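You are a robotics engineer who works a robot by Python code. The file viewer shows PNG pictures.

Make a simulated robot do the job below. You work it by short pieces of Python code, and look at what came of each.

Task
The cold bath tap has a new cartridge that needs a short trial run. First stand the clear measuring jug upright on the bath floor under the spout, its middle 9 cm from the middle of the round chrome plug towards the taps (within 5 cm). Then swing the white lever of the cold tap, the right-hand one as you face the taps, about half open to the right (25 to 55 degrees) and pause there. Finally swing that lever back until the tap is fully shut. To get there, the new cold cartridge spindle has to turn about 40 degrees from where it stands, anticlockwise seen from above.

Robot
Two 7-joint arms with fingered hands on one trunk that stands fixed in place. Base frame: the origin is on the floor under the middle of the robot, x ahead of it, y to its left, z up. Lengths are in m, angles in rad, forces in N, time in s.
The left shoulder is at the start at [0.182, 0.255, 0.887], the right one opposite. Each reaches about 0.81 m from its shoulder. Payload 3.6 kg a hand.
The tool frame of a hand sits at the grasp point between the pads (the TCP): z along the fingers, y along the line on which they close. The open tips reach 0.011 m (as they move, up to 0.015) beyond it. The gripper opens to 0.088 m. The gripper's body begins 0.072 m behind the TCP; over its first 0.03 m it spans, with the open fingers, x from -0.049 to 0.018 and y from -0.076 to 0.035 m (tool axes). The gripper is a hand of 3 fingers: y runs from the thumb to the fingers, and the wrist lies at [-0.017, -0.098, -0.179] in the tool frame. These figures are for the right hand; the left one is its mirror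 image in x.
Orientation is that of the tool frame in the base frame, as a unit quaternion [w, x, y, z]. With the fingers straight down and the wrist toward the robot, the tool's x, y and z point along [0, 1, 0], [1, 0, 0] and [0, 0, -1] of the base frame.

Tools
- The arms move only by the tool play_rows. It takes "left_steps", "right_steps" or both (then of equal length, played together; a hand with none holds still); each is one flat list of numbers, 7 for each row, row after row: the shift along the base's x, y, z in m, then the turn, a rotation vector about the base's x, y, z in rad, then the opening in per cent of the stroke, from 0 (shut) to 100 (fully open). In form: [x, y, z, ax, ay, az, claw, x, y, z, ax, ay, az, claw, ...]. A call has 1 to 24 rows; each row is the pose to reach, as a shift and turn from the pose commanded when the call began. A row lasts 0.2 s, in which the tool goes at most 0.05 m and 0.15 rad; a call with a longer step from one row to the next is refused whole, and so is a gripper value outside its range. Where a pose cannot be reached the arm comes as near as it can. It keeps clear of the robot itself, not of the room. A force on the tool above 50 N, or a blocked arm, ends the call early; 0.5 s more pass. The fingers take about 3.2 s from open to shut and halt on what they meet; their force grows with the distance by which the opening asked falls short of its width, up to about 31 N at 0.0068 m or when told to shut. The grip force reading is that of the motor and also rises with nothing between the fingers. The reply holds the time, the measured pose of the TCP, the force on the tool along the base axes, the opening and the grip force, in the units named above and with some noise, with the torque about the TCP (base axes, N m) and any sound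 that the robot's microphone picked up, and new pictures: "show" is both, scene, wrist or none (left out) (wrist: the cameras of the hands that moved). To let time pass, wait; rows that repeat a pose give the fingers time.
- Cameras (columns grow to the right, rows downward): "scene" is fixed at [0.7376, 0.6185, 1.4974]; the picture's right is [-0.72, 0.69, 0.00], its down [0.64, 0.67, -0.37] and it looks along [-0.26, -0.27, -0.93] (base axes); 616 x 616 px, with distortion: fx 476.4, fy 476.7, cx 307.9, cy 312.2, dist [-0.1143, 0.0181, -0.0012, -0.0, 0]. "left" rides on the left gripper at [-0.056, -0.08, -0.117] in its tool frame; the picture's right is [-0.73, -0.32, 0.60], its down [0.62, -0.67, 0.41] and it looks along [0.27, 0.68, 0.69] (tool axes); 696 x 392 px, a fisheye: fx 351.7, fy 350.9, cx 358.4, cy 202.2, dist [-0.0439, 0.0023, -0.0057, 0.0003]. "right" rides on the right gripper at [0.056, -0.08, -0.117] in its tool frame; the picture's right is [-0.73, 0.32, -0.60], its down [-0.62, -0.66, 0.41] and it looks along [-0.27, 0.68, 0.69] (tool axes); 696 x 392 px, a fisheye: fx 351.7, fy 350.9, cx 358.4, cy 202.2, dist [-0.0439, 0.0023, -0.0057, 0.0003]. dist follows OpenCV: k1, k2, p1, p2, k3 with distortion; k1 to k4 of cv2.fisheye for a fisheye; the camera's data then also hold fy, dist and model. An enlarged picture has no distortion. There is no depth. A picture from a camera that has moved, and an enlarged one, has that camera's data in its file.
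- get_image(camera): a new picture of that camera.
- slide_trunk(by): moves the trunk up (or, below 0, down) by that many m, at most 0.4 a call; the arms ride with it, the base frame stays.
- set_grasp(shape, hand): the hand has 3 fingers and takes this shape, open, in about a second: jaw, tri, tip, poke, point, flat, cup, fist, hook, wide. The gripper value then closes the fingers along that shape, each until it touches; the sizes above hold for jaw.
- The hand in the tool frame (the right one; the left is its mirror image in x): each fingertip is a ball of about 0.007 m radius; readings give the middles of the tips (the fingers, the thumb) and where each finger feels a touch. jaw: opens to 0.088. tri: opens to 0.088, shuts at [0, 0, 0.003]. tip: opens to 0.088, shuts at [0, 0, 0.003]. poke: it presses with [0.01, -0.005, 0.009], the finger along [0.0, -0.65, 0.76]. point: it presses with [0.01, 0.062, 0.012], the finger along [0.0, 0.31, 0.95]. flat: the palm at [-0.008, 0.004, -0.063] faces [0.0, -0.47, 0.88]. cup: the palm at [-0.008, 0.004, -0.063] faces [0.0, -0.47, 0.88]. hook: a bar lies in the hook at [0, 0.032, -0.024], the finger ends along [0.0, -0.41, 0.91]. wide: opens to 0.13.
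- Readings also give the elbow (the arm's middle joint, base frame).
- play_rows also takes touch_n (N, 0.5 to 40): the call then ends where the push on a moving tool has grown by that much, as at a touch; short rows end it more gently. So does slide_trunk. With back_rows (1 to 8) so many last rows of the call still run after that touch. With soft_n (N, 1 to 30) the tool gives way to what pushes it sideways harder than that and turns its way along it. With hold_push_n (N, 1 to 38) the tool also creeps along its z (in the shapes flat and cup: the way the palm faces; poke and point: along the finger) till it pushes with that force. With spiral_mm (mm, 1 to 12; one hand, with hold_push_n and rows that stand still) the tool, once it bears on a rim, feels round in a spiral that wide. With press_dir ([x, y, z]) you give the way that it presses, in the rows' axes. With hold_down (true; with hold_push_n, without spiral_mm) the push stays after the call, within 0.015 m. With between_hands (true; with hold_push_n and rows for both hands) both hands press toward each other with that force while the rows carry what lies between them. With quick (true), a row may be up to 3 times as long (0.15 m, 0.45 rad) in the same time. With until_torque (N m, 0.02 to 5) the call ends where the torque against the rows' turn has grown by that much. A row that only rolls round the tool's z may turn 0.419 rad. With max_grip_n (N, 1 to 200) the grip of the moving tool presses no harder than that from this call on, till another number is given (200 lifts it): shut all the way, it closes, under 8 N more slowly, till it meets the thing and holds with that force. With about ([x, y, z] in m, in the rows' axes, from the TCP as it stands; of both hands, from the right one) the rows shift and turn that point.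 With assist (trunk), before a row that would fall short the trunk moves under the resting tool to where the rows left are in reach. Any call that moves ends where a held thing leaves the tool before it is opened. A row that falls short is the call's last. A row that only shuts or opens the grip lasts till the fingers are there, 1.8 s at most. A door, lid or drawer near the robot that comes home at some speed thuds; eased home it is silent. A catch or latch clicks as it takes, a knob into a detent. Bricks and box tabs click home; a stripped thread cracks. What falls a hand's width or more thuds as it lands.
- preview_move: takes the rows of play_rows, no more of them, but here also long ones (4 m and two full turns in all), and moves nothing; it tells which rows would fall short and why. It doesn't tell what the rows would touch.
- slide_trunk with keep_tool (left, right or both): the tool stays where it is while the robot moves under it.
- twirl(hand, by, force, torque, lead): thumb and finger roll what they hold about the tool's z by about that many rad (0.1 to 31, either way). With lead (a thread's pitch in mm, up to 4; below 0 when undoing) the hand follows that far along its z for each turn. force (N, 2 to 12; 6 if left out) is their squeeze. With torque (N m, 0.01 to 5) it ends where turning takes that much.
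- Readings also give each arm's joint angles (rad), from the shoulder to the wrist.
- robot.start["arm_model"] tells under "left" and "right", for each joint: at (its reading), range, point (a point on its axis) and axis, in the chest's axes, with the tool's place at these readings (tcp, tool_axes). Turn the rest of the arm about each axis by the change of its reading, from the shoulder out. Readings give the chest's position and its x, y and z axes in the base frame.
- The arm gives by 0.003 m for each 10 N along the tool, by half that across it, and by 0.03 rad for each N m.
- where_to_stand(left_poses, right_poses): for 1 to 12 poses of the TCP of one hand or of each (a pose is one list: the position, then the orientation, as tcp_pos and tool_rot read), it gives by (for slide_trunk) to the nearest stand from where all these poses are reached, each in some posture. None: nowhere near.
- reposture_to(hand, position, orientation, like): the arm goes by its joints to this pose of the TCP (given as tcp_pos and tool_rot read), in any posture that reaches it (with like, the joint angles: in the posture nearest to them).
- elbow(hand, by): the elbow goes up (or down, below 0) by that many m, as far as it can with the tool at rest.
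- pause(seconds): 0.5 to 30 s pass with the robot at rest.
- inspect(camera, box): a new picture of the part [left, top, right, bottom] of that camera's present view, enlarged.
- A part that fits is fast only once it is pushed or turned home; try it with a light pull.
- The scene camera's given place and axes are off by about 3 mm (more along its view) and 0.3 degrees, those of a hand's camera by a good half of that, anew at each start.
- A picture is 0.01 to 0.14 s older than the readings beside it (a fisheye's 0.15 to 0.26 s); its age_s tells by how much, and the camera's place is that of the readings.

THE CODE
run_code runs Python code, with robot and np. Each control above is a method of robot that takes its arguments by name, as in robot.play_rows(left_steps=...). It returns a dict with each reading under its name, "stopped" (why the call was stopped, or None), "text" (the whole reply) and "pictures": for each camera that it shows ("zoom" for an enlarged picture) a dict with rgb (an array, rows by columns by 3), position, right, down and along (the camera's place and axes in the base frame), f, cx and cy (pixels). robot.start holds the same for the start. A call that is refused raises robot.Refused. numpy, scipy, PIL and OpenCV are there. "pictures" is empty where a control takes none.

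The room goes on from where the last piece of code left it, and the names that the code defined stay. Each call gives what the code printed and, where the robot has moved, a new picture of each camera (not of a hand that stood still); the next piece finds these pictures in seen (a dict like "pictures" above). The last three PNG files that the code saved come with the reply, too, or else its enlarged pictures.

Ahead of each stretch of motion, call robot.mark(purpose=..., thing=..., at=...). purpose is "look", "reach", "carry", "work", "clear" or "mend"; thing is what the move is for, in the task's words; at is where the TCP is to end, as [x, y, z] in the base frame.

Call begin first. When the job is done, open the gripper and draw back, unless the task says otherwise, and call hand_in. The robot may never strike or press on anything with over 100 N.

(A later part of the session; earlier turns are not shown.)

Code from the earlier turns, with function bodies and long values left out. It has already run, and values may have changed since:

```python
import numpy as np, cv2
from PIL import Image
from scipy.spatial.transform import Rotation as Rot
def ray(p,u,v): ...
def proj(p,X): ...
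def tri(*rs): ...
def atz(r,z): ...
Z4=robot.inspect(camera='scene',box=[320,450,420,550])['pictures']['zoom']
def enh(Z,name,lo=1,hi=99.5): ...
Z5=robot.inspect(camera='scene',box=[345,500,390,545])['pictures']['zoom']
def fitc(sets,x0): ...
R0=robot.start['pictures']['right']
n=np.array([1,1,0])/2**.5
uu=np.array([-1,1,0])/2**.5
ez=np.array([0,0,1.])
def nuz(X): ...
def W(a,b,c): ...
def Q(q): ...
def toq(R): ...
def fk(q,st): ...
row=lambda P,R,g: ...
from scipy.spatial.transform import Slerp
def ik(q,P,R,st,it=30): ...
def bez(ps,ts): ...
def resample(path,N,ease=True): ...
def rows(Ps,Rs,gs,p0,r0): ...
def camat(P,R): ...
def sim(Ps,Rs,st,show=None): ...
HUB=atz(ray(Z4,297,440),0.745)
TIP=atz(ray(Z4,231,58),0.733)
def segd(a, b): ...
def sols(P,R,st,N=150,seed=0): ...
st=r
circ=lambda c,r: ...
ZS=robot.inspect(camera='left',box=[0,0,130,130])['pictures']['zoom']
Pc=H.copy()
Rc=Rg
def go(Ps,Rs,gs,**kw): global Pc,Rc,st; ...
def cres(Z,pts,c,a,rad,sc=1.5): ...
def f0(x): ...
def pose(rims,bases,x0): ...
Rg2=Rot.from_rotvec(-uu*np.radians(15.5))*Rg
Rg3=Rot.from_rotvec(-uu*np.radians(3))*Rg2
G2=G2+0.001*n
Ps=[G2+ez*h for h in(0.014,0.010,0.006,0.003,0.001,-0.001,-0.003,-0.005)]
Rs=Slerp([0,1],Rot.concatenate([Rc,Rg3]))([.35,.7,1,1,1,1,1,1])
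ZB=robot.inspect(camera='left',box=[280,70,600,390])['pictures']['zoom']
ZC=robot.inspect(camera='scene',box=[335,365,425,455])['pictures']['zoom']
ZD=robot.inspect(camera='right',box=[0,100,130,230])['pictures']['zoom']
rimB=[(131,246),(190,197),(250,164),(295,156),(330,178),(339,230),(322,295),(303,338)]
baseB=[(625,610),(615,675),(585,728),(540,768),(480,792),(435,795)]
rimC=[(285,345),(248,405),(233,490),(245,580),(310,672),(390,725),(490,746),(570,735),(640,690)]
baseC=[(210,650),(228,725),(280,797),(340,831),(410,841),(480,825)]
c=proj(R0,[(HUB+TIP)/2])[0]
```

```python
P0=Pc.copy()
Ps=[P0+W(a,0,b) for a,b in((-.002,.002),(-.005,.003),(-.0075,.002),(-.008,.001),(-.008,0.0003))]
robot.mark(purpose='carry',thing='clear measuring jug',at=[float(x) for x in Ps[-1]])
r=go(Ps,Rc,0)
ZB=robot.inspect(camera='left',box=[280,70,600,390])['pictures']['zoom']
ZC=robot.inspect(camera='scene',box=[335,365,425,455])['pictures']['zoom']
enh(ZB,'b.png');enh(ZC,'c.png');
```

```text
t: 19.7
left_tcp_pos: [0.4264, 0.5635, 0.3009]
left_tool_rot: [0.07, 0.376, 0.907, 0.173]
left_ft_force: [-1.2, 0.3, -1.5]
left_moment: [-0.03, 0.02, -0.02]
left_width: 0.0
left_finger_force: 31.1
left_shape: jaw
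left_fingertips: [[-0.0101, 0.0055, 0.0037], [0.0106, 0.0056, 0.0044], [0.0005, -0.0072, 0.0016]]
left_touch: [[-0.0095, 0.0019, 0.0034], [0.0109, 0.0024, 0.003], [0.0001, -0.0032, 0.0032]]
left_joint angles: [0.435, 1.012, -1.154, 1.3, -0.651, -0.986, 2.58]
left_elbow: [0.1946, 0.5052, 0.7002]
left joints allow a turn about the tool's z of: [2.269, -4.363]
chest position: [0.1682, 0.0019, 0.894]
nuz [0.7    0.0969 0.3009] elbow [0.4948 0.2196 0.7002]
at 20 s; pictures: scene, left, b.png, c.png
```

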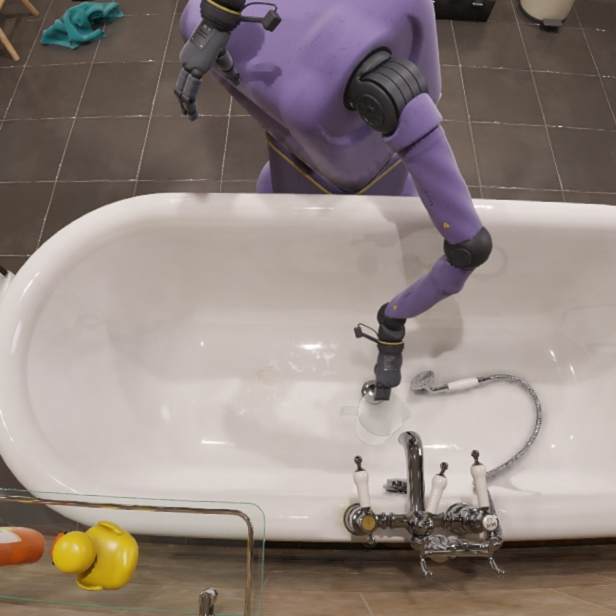

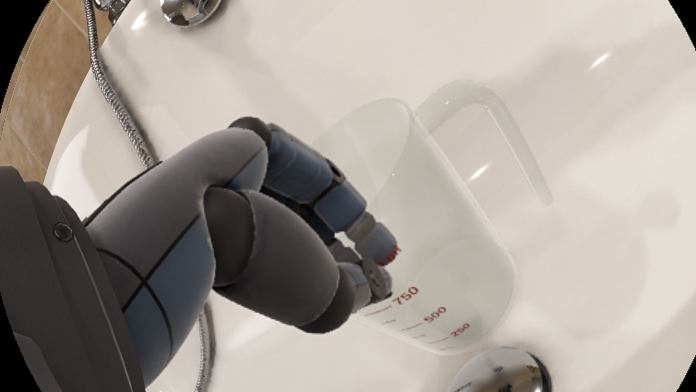

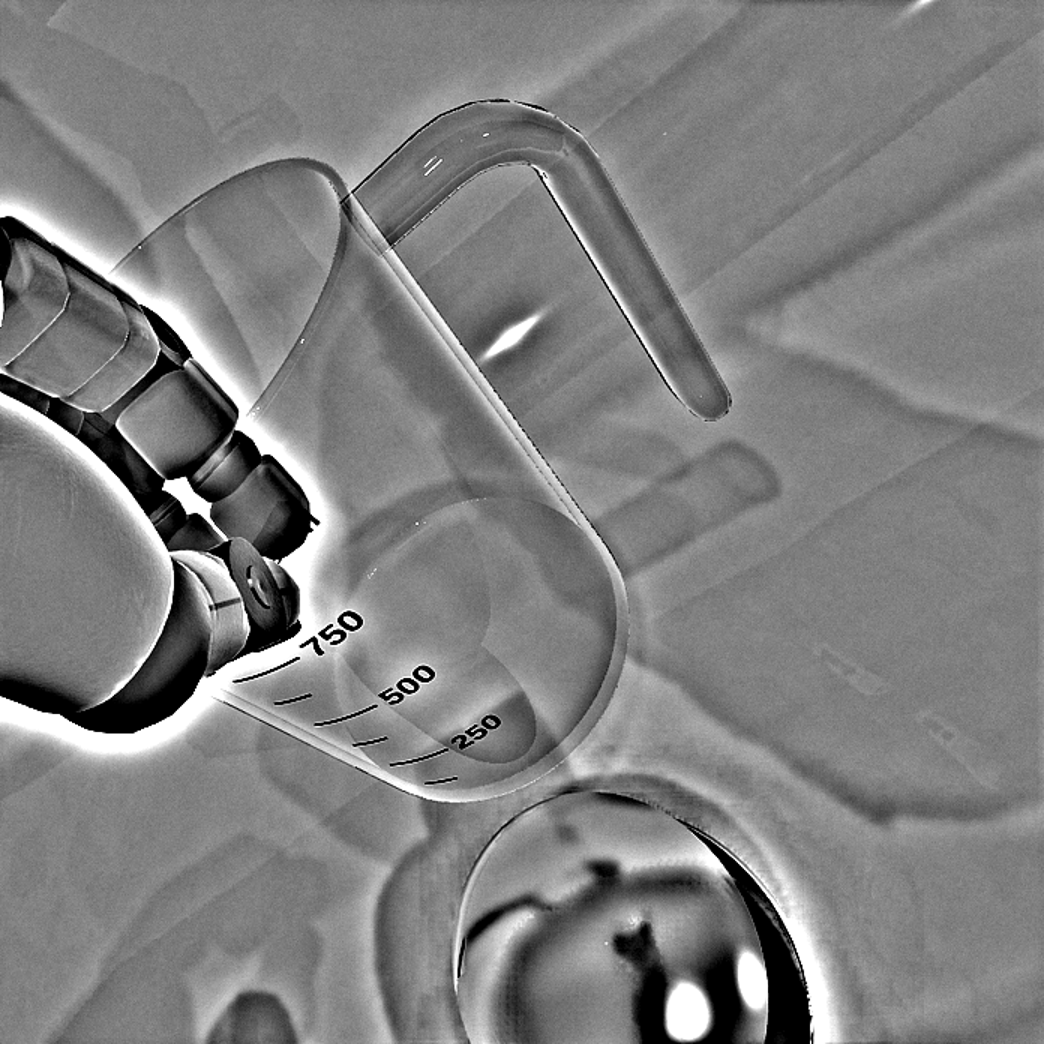

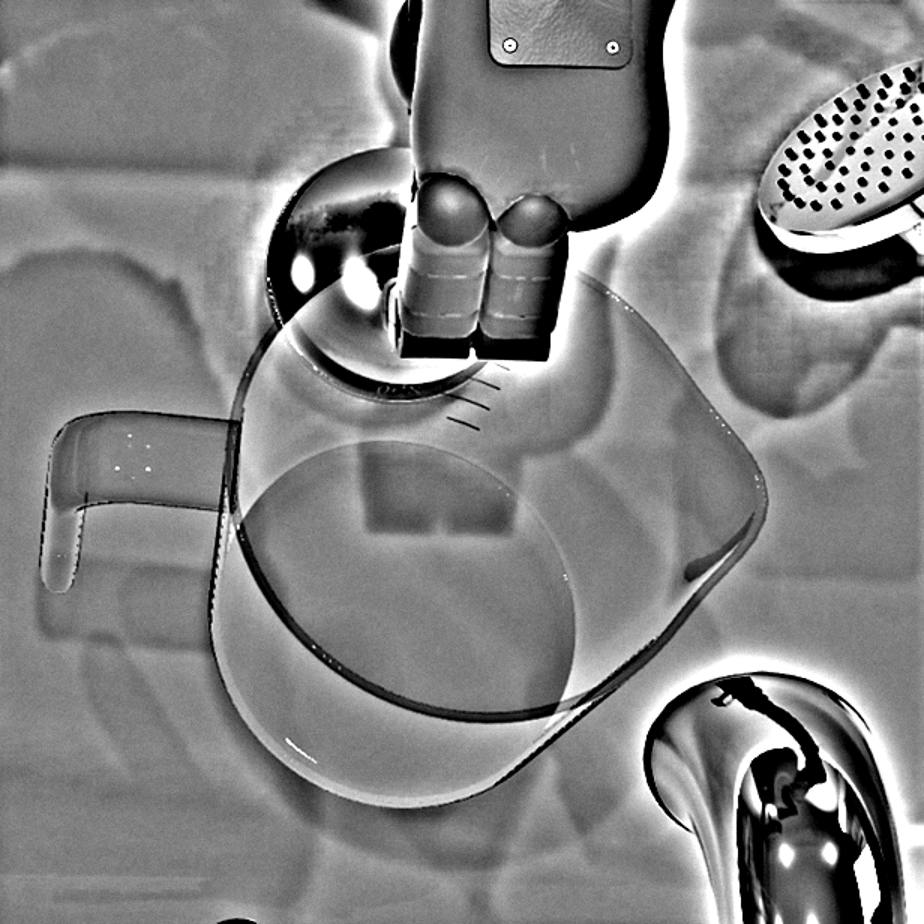

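```python
HUB=W(0.991,0.007,0.734);TIP=W(0.8983,-0.0068,0.734)
ld=(TIP-HUB)/np.linalg.norm(TIP-HUB);print('lever angle',np.degrees(np.arctan2(-ld@uu,-ld@n)))
def leverpose(ang,rad=0.062,tilt=40,ld_=None):
    d=Rot.from_rotvec(ez*np.radians(ang)).apply(ld if ld_ is None else ld_);y=np.cross(ez,d)
    z=-d*np.sin(np.radians(tilt))-ez*np.cos(np.radians(tilt))
    R=Rot.from_matrix(np.stack([np.cross(y,z),y,z],1))
    return HUB+rad*d-0.002*z,R
PLv,RL=leverpose(0);PRE=PLv-RL.apply([0,0,0.065])
print(nuz(PLv),nuz(PRE))
up=[Pc+W(a,0,b) for a,b in((0,0),(-.001,.012),(-.003,.035),(-.004,.065))]
path=bez([up[-1],W(0.695,0.08,0.48),W(0.74,-0.03,0.62),W(0.77,-0.03,0.83),PRE],np.linspace(0,1,300))
d=np.r_[0,np.cumsum(np.linalg.norm(np.diff(path,axis=0),axis=1))]
w=np.r_[np.ones(15),.85,.7,.5,.3];s=np.cumsum(w)/w.sum()
P2=np.stack([np.interp(s*d[-1],d,path[:,k]) for k in range(3)],1)
R2=Slerp([0,1],Rot.concatenate([Rc,RL]))(s)
PsA=up+list(P2);RsA=[Rc]*4+[R2[i] for i in range(len(s))];gsA=[40,46,52,58]+[60]*len(s)
sw=[leverpose(a) for a in(0,10,20,30,40)]
sim(PsA+[p for p,_ in sw],RsA+[R for _,R in sw],st,[HUB,TIP])
hand=np.array([[x,y,z] for x in(-.021,.047) for y,z in((.05,0),(-.05,0),(.06,-.05),(-.06,-.05),(.035,-.1),(-.076,-.1))]+[[-.075,-.08,-.117],[-.056,-.1,-.117],[-.056,-.08,-.1],[0,0,.015]])
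obs=np.array([W(a,.095,b) for a,b in((.853,.625),(.87,.66),(.9,.685),(.94,.68))]+[W(a,.12,.73) for a in(.91,.95,.99)])
print([round(float(np.min(np.linalg.norm((P+R.apply(hand))[:,None]-obs[None],axis=2))),3) for P,R in zip(PsA+[p for p,_ in sw],RsA+[R for _,R in sw])])
idx=list(range(3,23,2))+[22]
print(robot.preview_move(left_steps=rows([PsA[i] for i in idx]+[p for p,_ in sw],[RsA[i] for i in idx]+[R for _,R in sw],[60]*24,Pc,Rc))['text'])
```

```text
lever angle 8.467285031840879
[ 0.9284 -0.0023  0.7355] [ 0.8871 -0.0085  0.7853]
0 [0.7   0.097 0.3  ] [ 0.44  1.   -1.15  1.28 -0.65 -0.98  2.58] elb [0.494 0.218 0.696] 0.0 [[168.0, -129.0], [149.0, -156.0]]
1 [0.699 0.097 0.312] [ 0.43  1.04 -1.15  1.35 -0.63 -1.    2.56] elb [0.498 0.224 0.706] 0.0 [[172.0, -126.0], [154.0, -154.0]]
2 [0.697 0.097 0.335] [ 0.41  1.11 -1.14  1.47 -0.59 -1.05  2.53] elb [0.505 0.235 0.725] 0.0 [[181.0, -121.0], [163.0, -150.0]]
3 [0.696 0.097 0.365] [ 0.4   1.21 -1.13  1.61 -0.54 -1.09  2.5 ] elb [0.514 0.246 0.751] 0.0 [[194.0, -113.0], [177.0, -144.0]]
4 [0.697 0.09  0.395] [ 0.4   1.3  -1.14  1.73 -0.53 -1.12  2.42] elb [0.523 0.253 0.777] 0.0 [[184.0, -80.0], [167.0, -112.0]]
5 [0.699 0.081 0.424] [ 0.42  1.38 -1.14  1.84 -0.52 -1.12  2.34] elb [0.53  0.257 0.801] 0.0 [[175.0, -45.0], [157.0, -77.0]]
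6 [0.703 0.071 0.452] [ 0.44  1.45 -1.13  1.93 -0.5  -1.12  2.25] elb [0.535 0.259 0.824] 0.0 [[168.0, -8.0], [150.0, -39.0]]
7 [0.707 0.061 0.48 ] [ 0.46  1.52 -1.11  2.01 -0.48 -1.1   2.15] elb [0.539 0.261 0.847] 0.0 [[163.0, 31.0], [145.0, -0.0]]
8 [0.712 0.05  0.508] [ 0.49  1.6  -1.09  2.08 -0.44 -1.07  2.06] elb [0.541 0.262 0.869] 0.0 [[162.0, 69.0], [144.0, 40.0]]
9 [0.718 0.039 0.536] [ 0.51  1.66 -1.06  2.14 -0.4  -1.02  1.96] elb [0.541 0.263 0.892] 0.0 [[164.0, 108.0], [147.0, 80.0]]
10 [0.724 0.029 0.564] [ 0.54  1.73 -1.02  2.18 -0.34 -0.97  1.87] elb [0.539 0.263 0.914] 0.0 [[170.0, 146.0], [154.0, 121.0]]
11 [0.731 0.019 0.592] [ 0.56  1.8  -0.97  2.22 -0.27 -0.9   1.77] elb [0.536 0.263 0.937] 0.0 [[180.0, 184.0], [166.0, 160.0]]
12 [0.739 0.01  0.62 ] [ 0.57  1.87 -0.91  2.24 -0.2  -0.82  1.67] elb [0.531 0.261 0.959] 0.0 [[194.0, 220.0], [183.0, 198.0]]
13 [0.748 0.002 0.648] [ 0.57  1.94 -0.83  2.24 -0.12 -0.73  1.58] elb [0.526 0.257 0.982] 0.0 [[212.0, 253.0], [206.0, 234.0]]
14 [ 0.757 -0.005  0.676] [ 0.55  2.02 -0.75  2.23 -0.04 -0.63  1.51] elb [0.52  0.251 1.006] 0.0 [[234.0, 284.0], [234.0, 266.0]]
15 [ 0.769 -0.011  0.703] [ 0.52  2.1  -0.68  2.19  0.03 -0.52  1.45] elb [0.514 0.24  1.031] 0.0 [[261.0, 311.0], [268.0, 293.0]]
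16 [ 0.782 -0.015  0.73 ] [ 0.49  2.19 -0.62  2.14  0.07 -0.39  1.41] elb [0.507 0.227 1.055] 0.0 [[291.0, 333.0], [307.0, 313.0]]
17 [ 0.799 -0.018  0.756] [ 0.45  2.26 -0.57  2.06  0.1  -0.25  1.39] elb [0.503 0.213 1.073] 0.0 [[323.0, 349.0], [349.0, 324.0]]
18 [ 0.82  -0.018  0.777] [ 0.41  2.3  -0.53  1.94  0.09 -0.1   1.36] elb [0.503 0.201 1.083] 0.0 [[357.0, 357.0], [392.0, 323.0]]
19 [ 0.843 -0.016  0.789] [ 0.36  2.3  -0.49  1.82  0.07  0.02  1.34] elb [0.51  0.193 1.082] 0.0 [[381.0, 357.0], [424.0, 311.0]]
20 [ 0.864 -0.013  0.791] [ 0.3   2.28 -0.45  1.71  0.04  0.12  1.31] elb [0.52  0.188 1.074] 0.0 [[395.0, 353.0], [442.0, 294.0]]
21 [ 0.879 -0.01   0.788] [ 0.25  2.25 -0.41  1.62  0.02  0.18  1.28] elb [0.53  0.185 1.065] 0.0 [[400.0, 349.0], [449.0, 279.0]]
22 [ 0.887 -0.008  0.785] [ 0.22  2.23 -0.39  1.58  0.    0.21  1.27] elb [0.535 0.184 1.059] 0.0 [[402.0, 346.0], [450.0, 269.0]]
23 [ 0.928 -0.002  0.736] [-0.04  2.09 -0.17  1.36 -0.03  0.26  1.2 ] elb [0.57  0.178 1.006] 0.0 [[345.0, 336.0], [381.0, 223.0]]
24 [ 0.931 -0.013  0.736] [-0.11  2.22 -0.22  1.42  0.06  0.07  1.36] elb [0.573 0.144 1.03 ] 0.0 [[345.0, 336.0], [397.0, 259.0]]
25 [ 0.935 -0.023  0.736] [-0.21  2.39 -0.27  1.43  0.2  -0.05  1.52] elb [0.575 0.095 1.048] 0.0 [[345.0, 336.0], [412.0, 302.0]]
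26 [ 0.941 -0.032  0.736] [-0.33  2.58 -0.35  1.4   0.39 -0.09  1.68] elb [0.574 0.035 1.054] 0.002 [[345.0, 336.0], [423.0, 348.0]]
27 [ 0.949 -0.04   0.736] [-0.45  2.58 -0.47  1.37  0.87 -0.08  1.57] elb [0.587 0.025 1.029] 0.116 [[345.0, 336.0], [429.0, 391.0]]
[0.27, 0.261, 0.245, 0.224, 0.201, 0.171, 0.145, 0.123, 0.108, 0.103, 0.093, 0.093, 0.105, 0.115, 0.117, 0.117, 0.125, 0.13, 0.126, 0.122, 0.118, 0.11, 0.103, 0.063, 0.075, 0.09, 0.098, 0.107]
every row is in reach
left fingertips at the last pose, as now bent (base frame): [[0.706, 0.637, 0.727], [0.705, 0.653, 0.739], [0.692, 0.643, 0.734]]
at 20 s; pictures: scene
```

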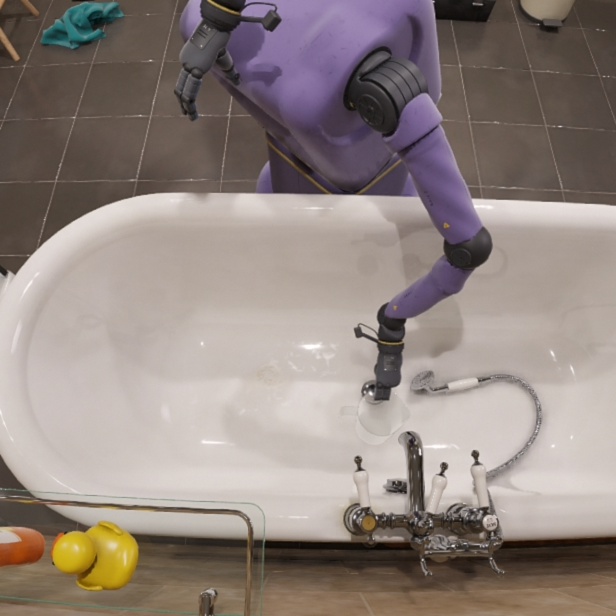

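```python
up=[Pc+W(a,0,b) for a,b in((0,0),(.001,.012),(.002,.035),(.002,.065))]
robot.mark(purpose='clear',thing='clear measuring jug',at=[float(x) for x in up[-1]])
r=go(up,Rc,[55,58,60,60],show='both')
ZB=robot.inspect(camera='left',box=[280,70,600,390])['pictures']['zoom']
ZC=robot.inspect(camera='scene',box=[335,365,425,455])['pictures']['zoom']
enh(ZB,'b.png');enh(ZC,'c.png');
path=bez([up[-1],W(0.70,0.08,0.48),W(0.75,-0.03,0.62),W(0.78,-0.03,0.83),PRE],np.linspace(0,1,300))
d=np.r_[0,np.cumsum(np.linalg.norm(np.diff(path,axis=0),axis=1))]
w=np.r_[.5,.8,np.ones(11),.85,.7,.5,.3];s=np.cumsum(w)/w.sum();s[-1]=1
P2=np.stack([np.interp(s*d[-1],d,path[:,k]) for k in range(3)],1)
R2=Slerp([0,1],Rot.concatenate([Rc,RL]))(s);R2=[R2[i] for i in range(len(s))]
sw=[leverpose(a) for a in(0,10,20,30,40,48)]
print(robot.preview_move(left_steps=rows(list(P2)+[p for p,_ in sw],R2+[R for _,R in sw],[60]*24,Pc,Rc))['text'])
```

```text
t: 22.0
left_tcp_pos: [0.4255, 0.5647, 0.3662]
left_tool_rot: [0.07, 0.376, 0.908, 0.172]
left_ft_force: [-0.1, 0.6, 0.3]
left_moment: [0.0, 0.01, 0.0]
left_width: 0.0518
left_finger_force: 0.0
left_shape: jaw
left_fingertips: [[-0.0105, 0.0323, 0.004], [0.0095, 0.033, 0.0037], [-0.0005, -0.0338, 0.003]]
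left_joint angles: [0.377, 1.22, -1.107, 1.618, -0.543, -1.084, 2.499]
left_elbow: [0.1887, 0.5386, 0.7548]
left joints allow a turn about the tool's z of: [1.571, -4.712]
chest position: [0.1681, 0.0018, 0.894]
nuz [0.7002 0.0984 0.3662] elbow [0.5143 0.2474 0.7548]
every row is in reach
left fingertips at the last pose, as now bent (base frame): [[0.741, 0.645, 0.726], [0.738, 0.66, 0.739], [0.675, 0.638, 0.734]]
at 22 s; pictures: scene, left, b.png, c.png
```

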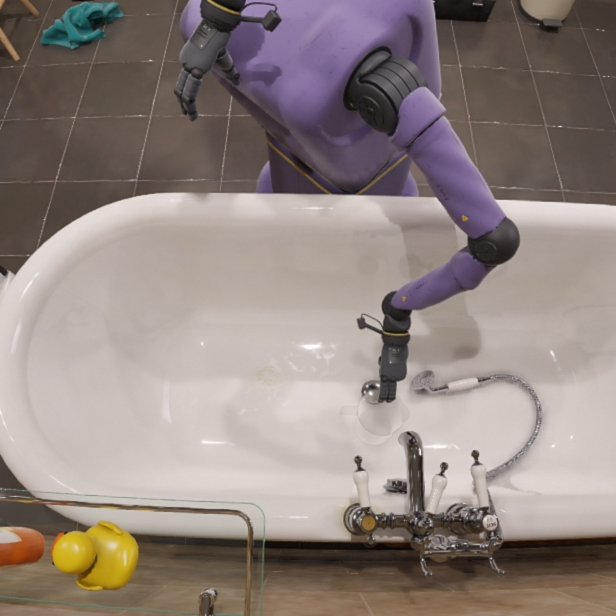

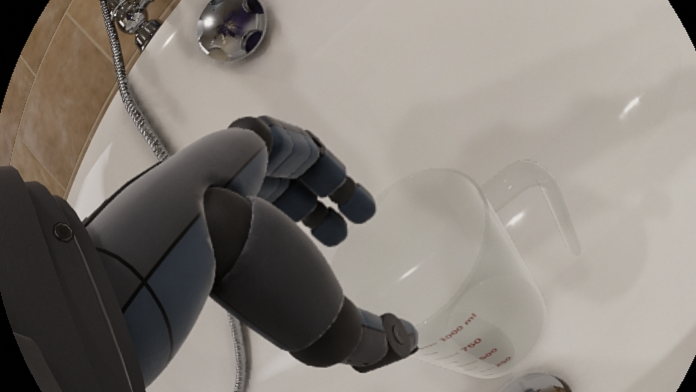

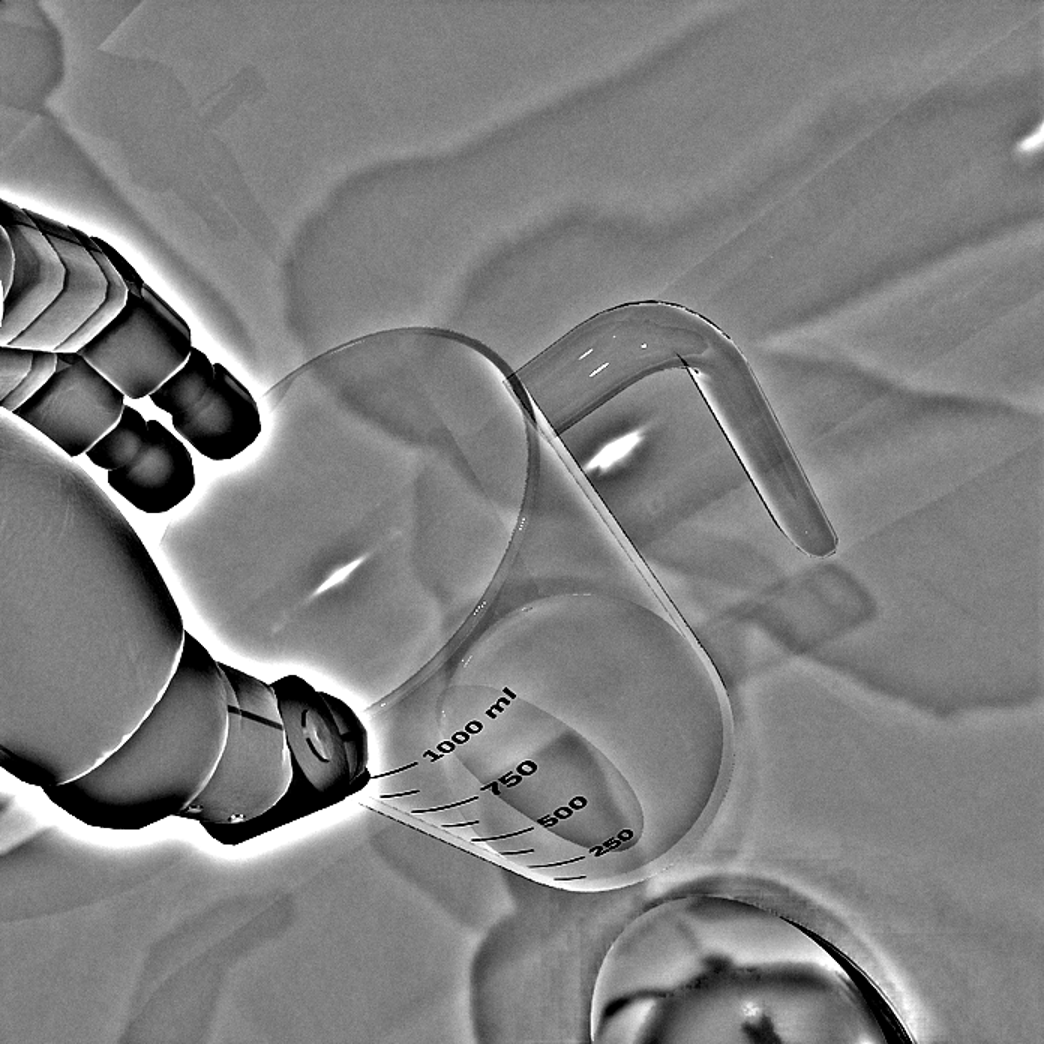

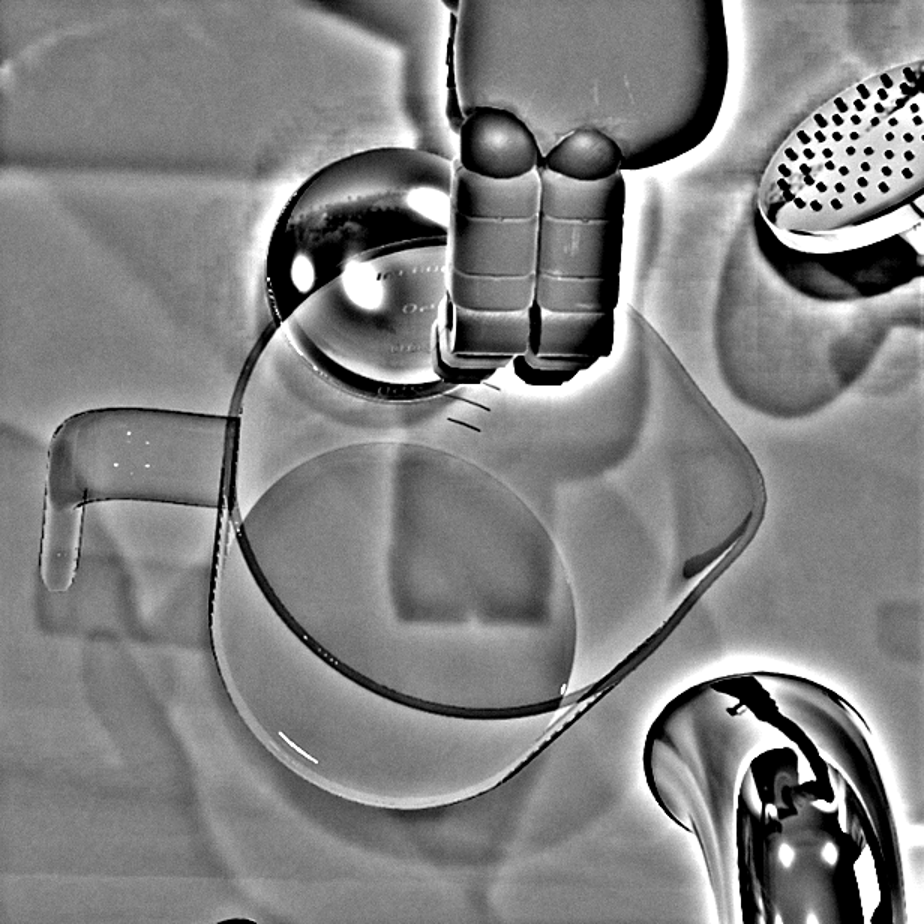

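```python
rimB=[(268,392),(330,350),(410,330),(470,343),(520,395),(534,460),(521,525),(480,608),(430,668),(385,703)]
baseB=[(734,735),(722,800),(685,855),(640,883),(580,892)]
rimC=[(275,322),(243,385),(232,460),(243,545),(306,637),(390,693),(490,714),(570,702),(640,655)]
baseC=[(209,615),(228,692),(280,764),(340,798),(410,809),(480,792)]
xb=pose([(ZB,rimB)],[(ZB,baseB)],[.73,.09,.19,.1,0])
xb2=pose([(ZB,rimB),(ZC,rimC)],[(ZB,baseB),(ZC,baseC)],[.73,.09,.19,.1,0])
robot.mark(purpose='reach',thing='white lever of the cold tap',at=[float(x) for x in PLv])
r=go(P2,R2,60)
ZF=robot.inspect(camera='left',box=[320,200,510,390])['pictures']['zoom']
Image.fromarray(ZF['rgb']).save('f.png')
```

```text
base [0.7601 0.094  0.2073] tilt [-5.5715  0.518 ] 0.0010727360963561847
base [0.7631 0.0916 0.2049] tilt [-5.5526  0.6546] 0.0026202782300596833
t: 26.4
left_tcp_pos: [0.6333, 0.6197, 0.7863]
left_tool_rot: [-0.151, 0.84, 0.424, 0.303]
left_ft_force: [-0.1, 1.2, 0.0]
left_moment: [0.03, 0.04, -0.02]
left_width: 0.0519
left_finger_force: 0.0
left_shape: jaw
left_fingertips: [[-0.0105, 0.0323, 0.004], [0.0095, 0.033, 0.0037], [-0.0005, -0.0338, 0.003]]
left_joint angles: [0.26, 2.22, -0.398, 1.593, -0.096, 0.22, 1.354]
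left_elbow: [0.2395, 0.5125, 1.0613]
left joints allow a turn about the tool's z of: [4.887, -3.142]
chest position: [0.1682, 0.0005, 0.8945]
nuz [ 0.886  -0.0096  0.7863] elbow [0.5317 0.193  1.0613]
at 26 s; pictures: scene, left, f.png
```

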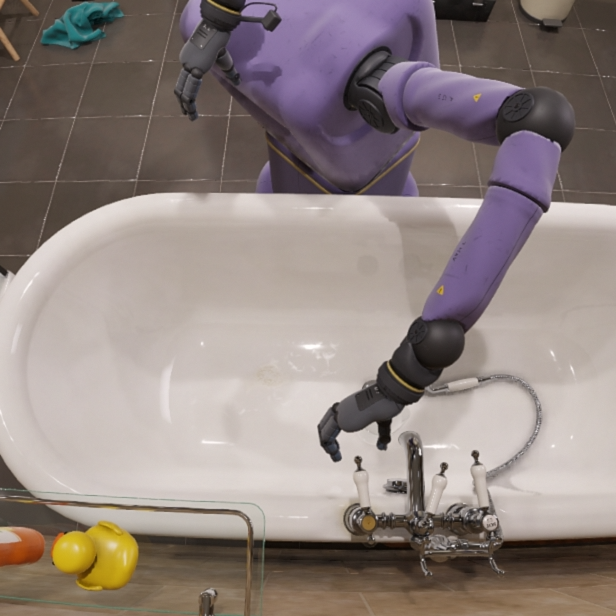

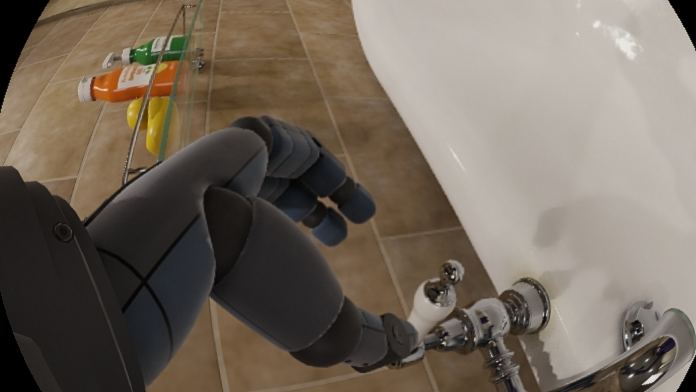

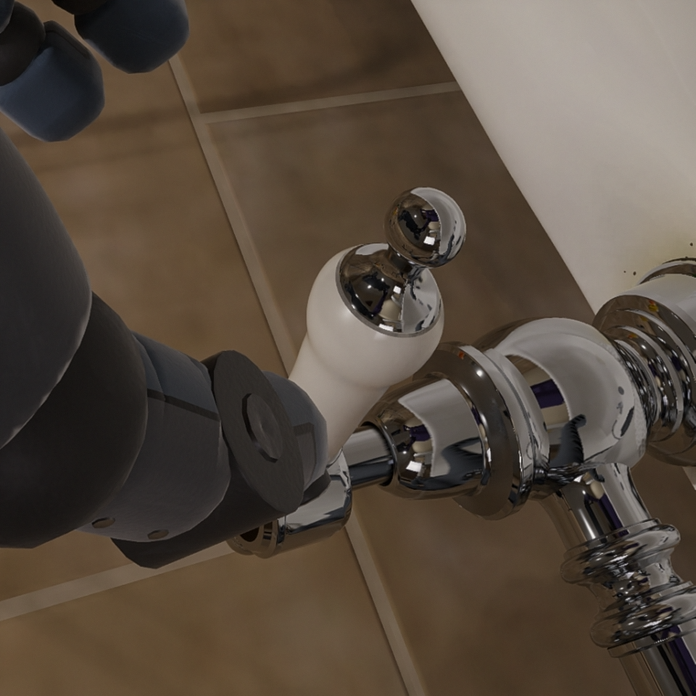

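```python
for nm,rs in dict(tip=[ray(ZF,425,227),ray(Z4,231,58)],bulb=[ray(ZF,376,318),ray(Z4,248,160)],spindle=[ray(ZF,368,455),ray(ZS,148,321)],ring=[ray(ZF,478,428),ray(ZS,240,384)]).items():
    X,e=tri(*rs);print(nm,nuz(X),e)
for z in(.74,.745,.75):print(nuz(atz(ray(Z5,327,311),z)))
for zz in(.71,.715,.72):print('spindle ZF',nuz(atz(ray(ZF,368,455),zz)),'ZS',nuz(atz(ray(ZS,148,321),zz)))
for (a,b) in(((202,165),(294,155)),((225,235),(294,228)),((237,290),(300,283)),((248,342),(305,336))):
    A,B=atz(ray(Z4,*a),.734),atz(ray(Z4,*b),.734);print('r',np.linalg.norm((A+B)/2-HUB),'dia',np.linalg.norm(A-B))
print(proj(ZF,[HUB,TIP,HUB-ez*.02,HUB-ez*.05]))
```

```text
tip [ 0.8984 -0.0072  0.7342] [0.0002, 0.0002]
bulb [ 0.9243 -0.0028  0.734 ] [0.0006, 0.0006]
spindle [0.9843 0.0079 0.7136] [0.0006, 0.0006]
ring [0.9883 0.0075 0.6806] [0.0009, 0.0009]
[0.9913 0.0075 0.74  ]
[0.9911 0.0069 0.745 ]
[0.9909 0.0063 0.75  ]
spindle ZF [0.9901 0.0074 0.71  ] ZS [0.9763 0.0044 0.71  ]
spindle ZF [0.9811 0.0091 0.715 ] ZS [0.9867 0.0083 0.715 ]
spindle ZF [0.9721 0.0108 0.72  ] ZS [0.9971 0.0121 0.72  ]
r 0.0677553742285112 dia 0.024580767130942226
r 0.04990353377693081 dia 0.01825034744259716
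r 0.036386464152546386 dia 0.016568491686567984
r 0.023681106723495163 dia 0.014880017885382697
[[275.1614 479.1559]
 [427.1779 227.6542]
 [351.1896 458.6102]
 [457.2046 429.9608]]
at 26 s; pictures: none, as the robot has not moved
```

```python
HUB=W(0.9905,0.007,0.734);TIP=W(0.8984,-0.0072,0.734);ld=(TIP-HUB)/np.linalg.norm(TIP-HUB)
RAD=0.051
PLv,RL=leverpose(0,RAD);PLv=PLv+0.0005*ez+0.0005*ld
def arc(a):
    Rz=Rot.from_rotvec(ez*np.radians(a));return HUB+Rz.apply(PLv-HUB),Rz*RL
Ps,s=resample(np.array([Pc,PLv]),6)
sw=[arc(a) for a in list(range(5,50,5))+list(range(40,-5,-5))]
pv=robot.preview_move(left_steps=rows(list(Ps)+[p for p,_ in sw],[RL]*6+[R for _,R in sw],[30]*24,Pc,Rc))['text'];print(pv)
if pv.startswith('every row'):
    robot.mark(purpose='reach',thing='white lever of the cold tap',at=[float(x) for x in PLv])
    r=go(list(Ps)+[PLv,PLv,PLv],RL,[57,54,50,46,42,38,0,0,0],max_grip_n=10)
    ZG=robot.inspect(camera='scene',box=[300,440,410,550])['pictures']['zoom']
    ZF=robot.inspect(camera='left',box=[280,180,490,390])['pictures']['zoom']
```

```text
every row is in reach
left fingertips at the last pose, as now bent (base frame): [[0.688, 0.639, 0.727], [0.697, 0.651, 0.74], [0.637, 0.684, 0.735]]
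t: 30.2
left_tcp_pos: [0.6652, 0.6613, 0.735]
left_tool_rot: [-0.152, 0.838, 0.428, 0.303]
left_ft_force: [2.2, -1.3, -0.2]
left_mean force: [2.08, -0.85, 0.14]
left_moment: [0.03, -0.04, 0.01]
left_width: 0.0099
left_finger_force: 9.4
left_shape: jaw
left_fingertips: [[-0.0095, 0.0084, 0.0039], [0.0093, 0.0089, 0.0039], [-0.0003, -0.0207, 0.0018]]
left_touch: [[-0.0088, 0.0058, 0.0023], [0.0083, 0.0041, 0.0048], [0.0003, -0.0143, 0.001]]
left_joint angles: [-0.065, 2.072, -0.131, 1.311, -0.11, 0.284, 1.278]
left_elbow: [0.2755, 0.5292, 1.0029]
left joints allow a turn about the tool's z of: [4.712, -3.491]
chest position: [0.1685, 0.0006, 0.8944]
nuz [ 0.938  -0.0028  0.735 ] elbow [0.569  0.1794 1.0029]
at 30 s; pictures: scene, left, 054_zoom.png, 055_zoom.png
```

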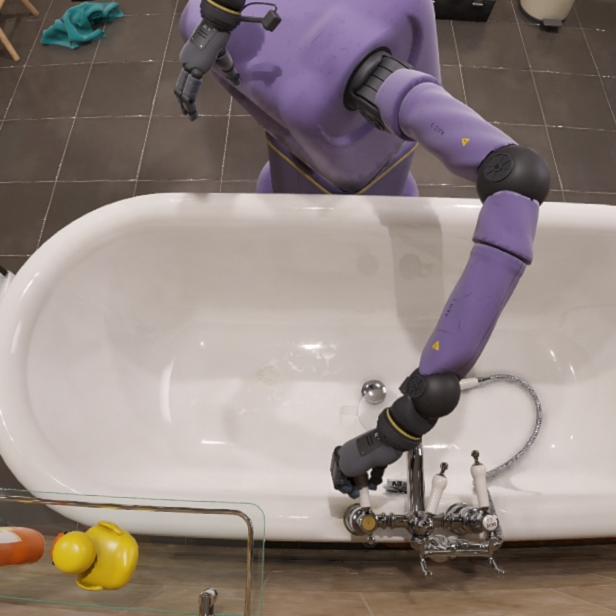

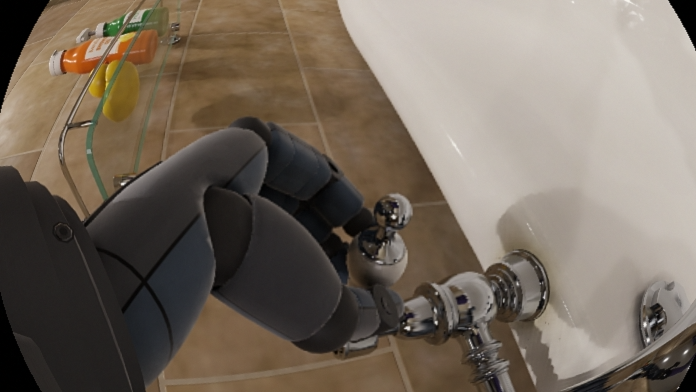

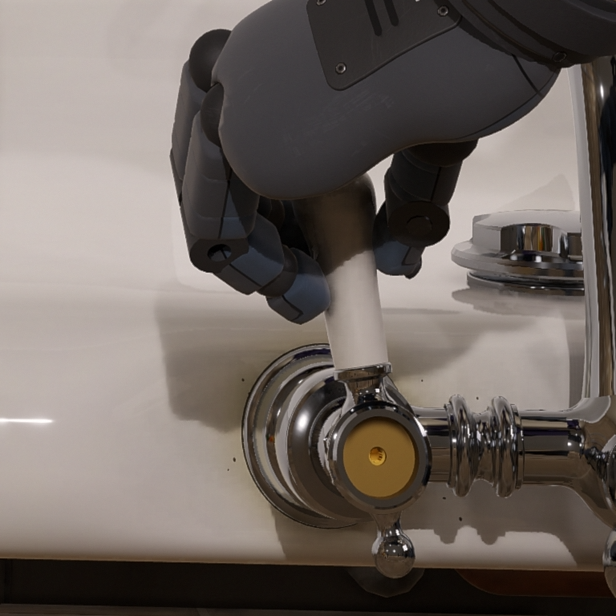

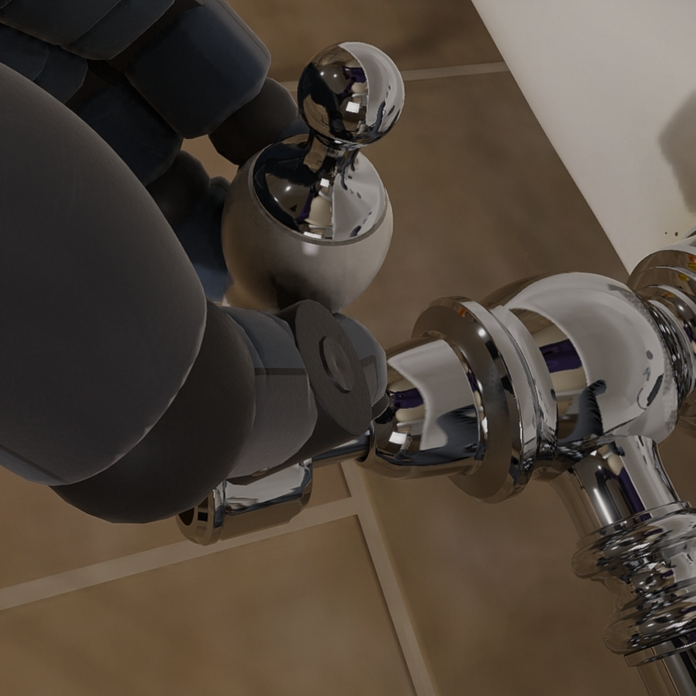

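```python
N=9;t=np.arange(1,N+1)/N;s=0.5*t+0.5*(3*t**2-2*t**3)
sw=[arc(41*x) for x in s]
robot.mark(purpose='work',thing='white lever of the cold tap',at=[float(x) for x in sw[-1][0]])
r=go([p for p,_ in sw],[R for _,R in sw],0)
ZH=robot.inspect(camera='scene',box=[300,440,410,550])['pictures']['zoom']
ZI=robot.inspect(camera='left',box=[280,180,490,390])['pictures']['zoom']
```

```text
t: 33.0
left_tcp_pos: [0.6983, 0.654, 0.7353]
left_tool_rot: [-0.251, 0.636, 0.693, 0.228]
left_ft_force: [-0.7, 1.8, -0.2]
left_moment: [0.03, 0.0, -0.14]
left_width: 0.0094
left_finger_force: 10.2
left_shape: jaw
left_fingertips: [[-0.0097, 0.0076, 0.0042], [0.0099, 0.0076, 0.0039], [0.0012, -0.0205, 0.0026]]
left_touch: [[-0.0089, 0.0024, 0.0016], [0.0095, 0.0046, 0.0045], [0.0001, -0.0161, 0.0018]]
left_joint angles: [-0.375, 2.559, -0.239, 1.299, 1.429, -0.274, 0.733]
left_elbow: [0.3891, 0.4311, 1.0433]
left joints allow a turn about the tool's z of: [0.0, 0.0]
chest position: [0.1683, 0.0012, 0.8932]
nuz [ 0.9562 -0.0313  0.7353] elbow [0.58   0.0297 1.0433]
at 33 s; pictures: scene, left, 058_zoom.png, 059_zoom.png
```

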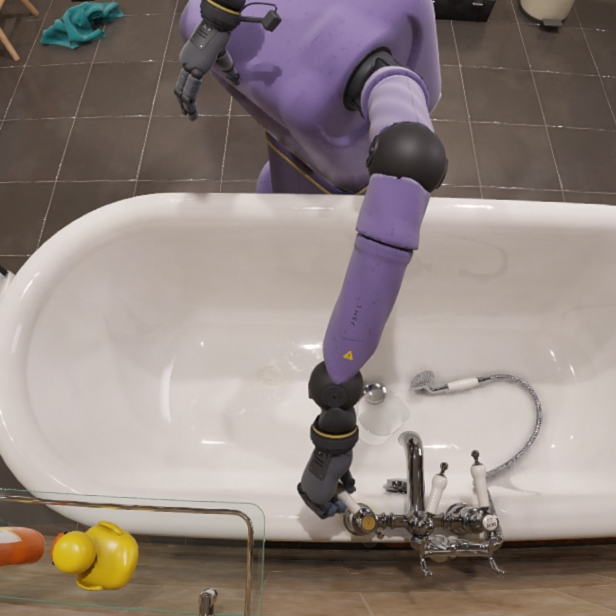

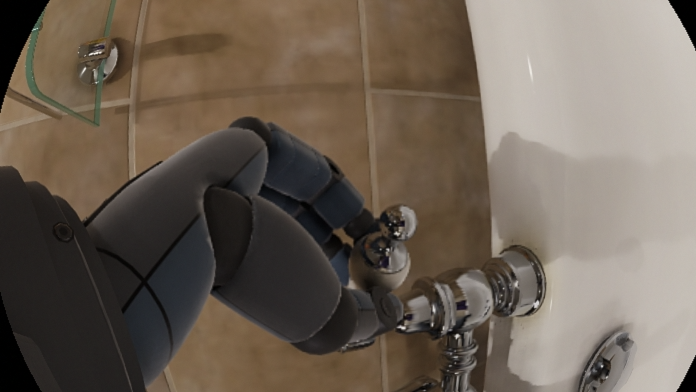

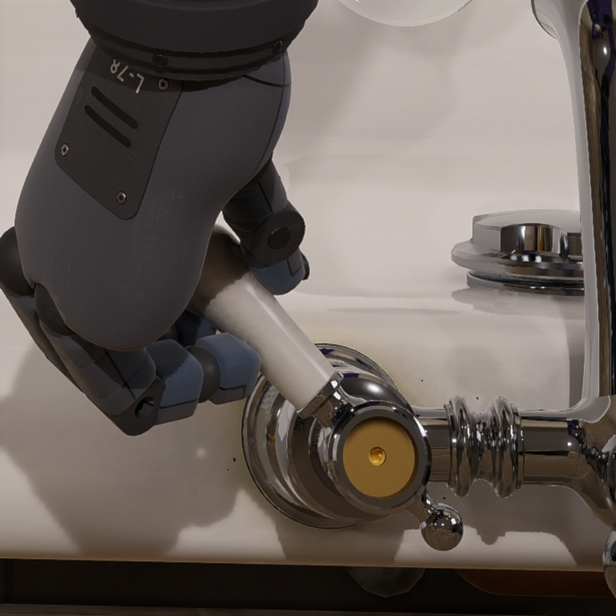

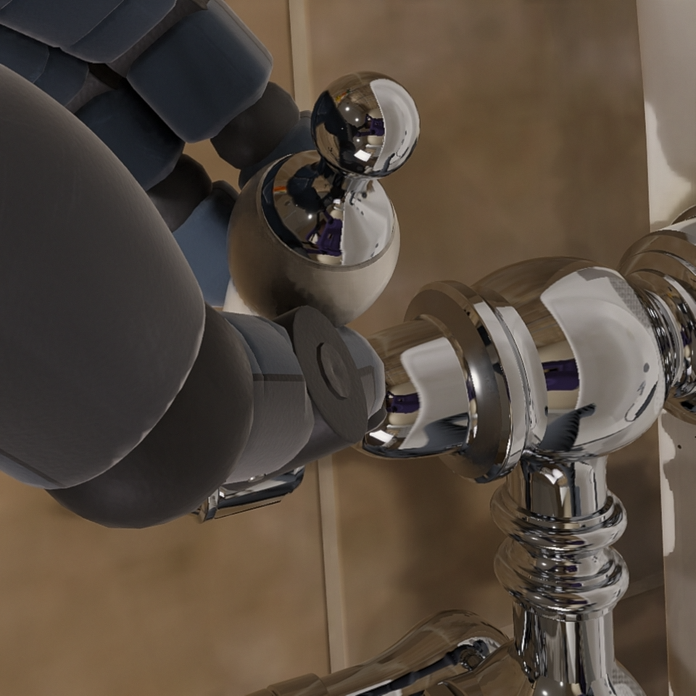

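```python
def lang(Z,a,b):
    d=atz(ray(Z,*a),.734)-atz(ray(Z,*b),.734);return np.degrees(np.arctan2(-d@uu,-d@n))
print(lang(Z4,(231,58),(313,547)),lang(ZG,(362,372),(394,555)),lang(ZH,(320,397),(442,527)),lang(ZH,(228,296),(442,527)))
for Z,p in((ZF,(351,94)),(ZI,(365,125))):
    o,d=ray(Z,*p);k=np.linspace(0.05,0.2,1500);X=o+k[:,None]*d;i=np.argmin(np.abs(np.linalg.norm((X-HUB)[:,:2],axis=1)-0.0932));v=X[i]-HUB
    print(nuz(X[i]),np.degrees(np.arctan2(-v@uu,-v@n)))
Z6=robot.inspect(camera='scene',box=[345,500,390,545])['pictures']['zoom']
a=Z5['rgb'][268:348,278:358];b=Z6['rgb'][268:348,278:358]
Image.fromarray(np.hstack([a,b])).resize((1280,640),Image.BICUBIC).save('sp.png')
Image.fromarray(robot.inspect(camera='scene',box=[335,365,445,475])['pictures']['zoom']['rgb']).save('j.png')
```

```text
8.873905995384721 9.317205090686253 45.616532027560474 45.22417292034217
[ 0.8982 -0.0059  0.7351] 7.966441034351464
[ 0.9232 -0.0575  0.7359] 43.8010204410562
at 33 s; pictures: sp.png, j.png
```

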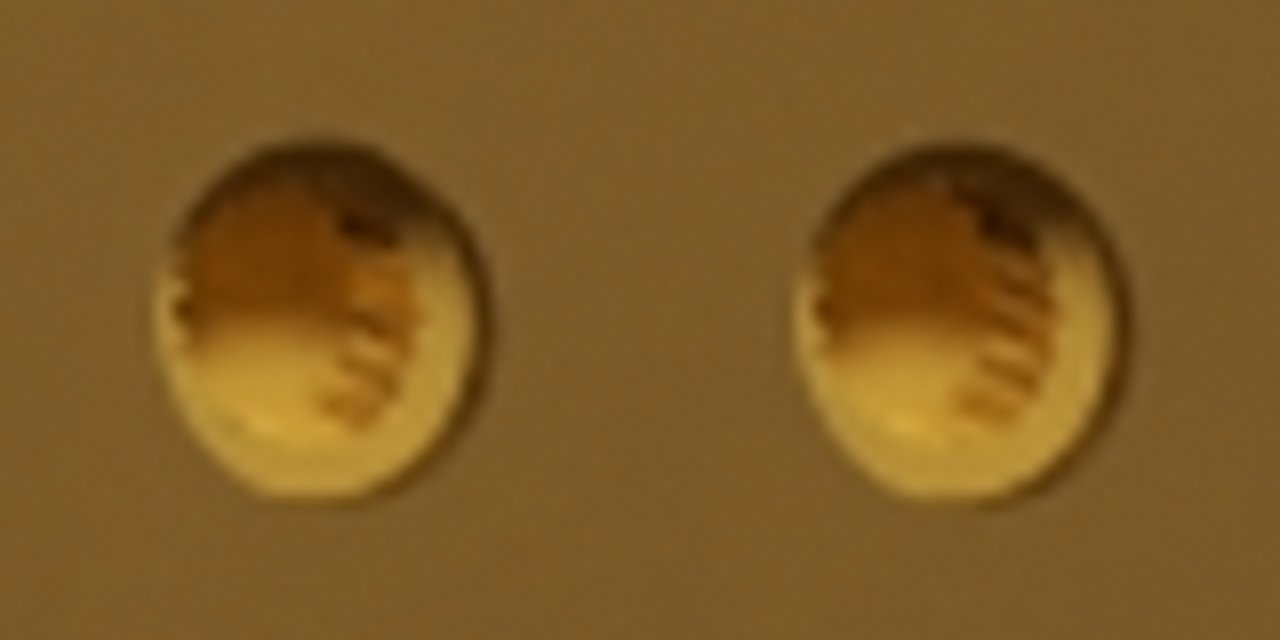

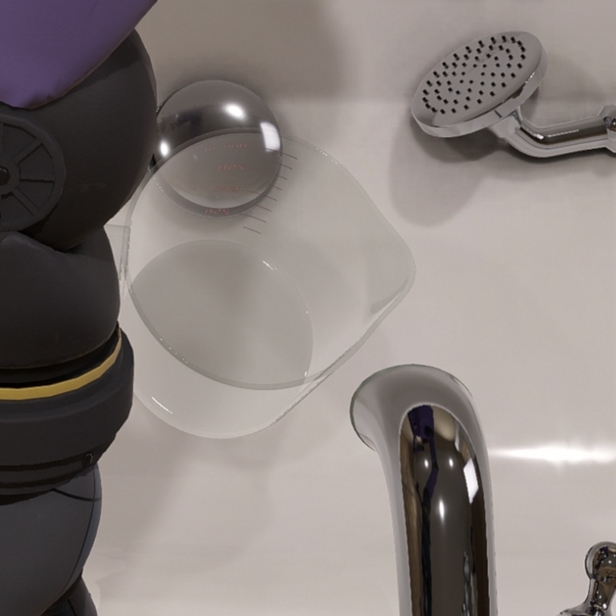

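```python
r=robot.pause(seconds=3.0);print(r['left_mean force'] if 'left_mean force' in r else r['left_ft_force'],r['left_moment'])
ZH2=robot.inspect(camera='scene',box=[300,440,410,550])['pictures']['zoom']
angs=[38.5,34.5,29.5,24,18.5,13,8.5,4.5,1.5,-1,-3,-4.5]
sw=[arc(a) for a in angs]
pv=robot.preview_move(left_steps=rows([p for p,_ in sw],[R for _,R in sw],[0]*len(sw),Pc,Rc))['text'];print(pv)
if pv.startswith('every row'):
    robot.mark(purpose='work',thing='white lever of the cold tap',at=[float(x) for x in sw[-1][0]])
    r=go([p for p,_ in sw],[R for _,R in sw],0)
    print('hub torque',np.cross(np.array(r['left_tcp_pos'])-HUB,r['left_ft_force'])[2]+r['left_moment'][2])
    ZK=robot.inspect(camera='scene',box=[300,440,410,550])['pictures']['zoom']
    Z7=robot.inspect(camera='scene',box=[345,500,390,545])['pictures']['zoom']
    Image.fromarray(np.hstack([ZH2['rgb'],ZK['rgb']])).save('k.png')
    g=lambda Z:Z['rgb'].mean(2).astype(np.uint8)
    Image.fromarray(np.dstack([g(Z5),g(Z7),g(Z7)])).save('cmp.png')
```

```text
[-0.84, 3.25, 0.05] [0.01, 0.0, -0.14]
every row is in reach
left fingertips at the last pose, as now bent (base frame): [[0.664, 0.655, 0.727], [0.674, 0.667, 0.74], [0.646, 0.679, 0.735]]
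t: 38.7
left_tcp_pos: [0.6649, 0.6635, 0.7356]
left_tool_rot: [-0.141, 0.854, 0.395, 0.308]
left_ft_force: [5.9, -0.5, -0.1]
left_moment: [0.02, -0.1, 0.07]
left_width: 0.009
left_finger_force: 9.9
left_shape: jaw
left_fingertips: [[-0.0103, 0.0114, 0.0052], [0.0096, 0.0112, 0.0049], [-0.0008, -0.0175, 0.0011]]
left_touch: [[-0.0091, 0.0068, 0.0024], [0.0084, 0.005, 0.0052], [-0.0013, -0.0122, 0.0001]]
left_joint angles: [-0.18, 2.288, -0.387, 1.269, 0.859, 0.485, 0.538]
left_elbow: [0.3174, 0.4992, 1.035]
left joints allow a turn about the tool's z of: [4.538, -4.538]
chest position: [0.1685, 0.001, 0.8936]
nuz [ 0.9393 -0.001   0.7356] elbow [0.5774 0.1286 1.035 ]
hub torque 0.33211994362661296
at 39 s; pictures: scene, left, k.png, cmp.png
```

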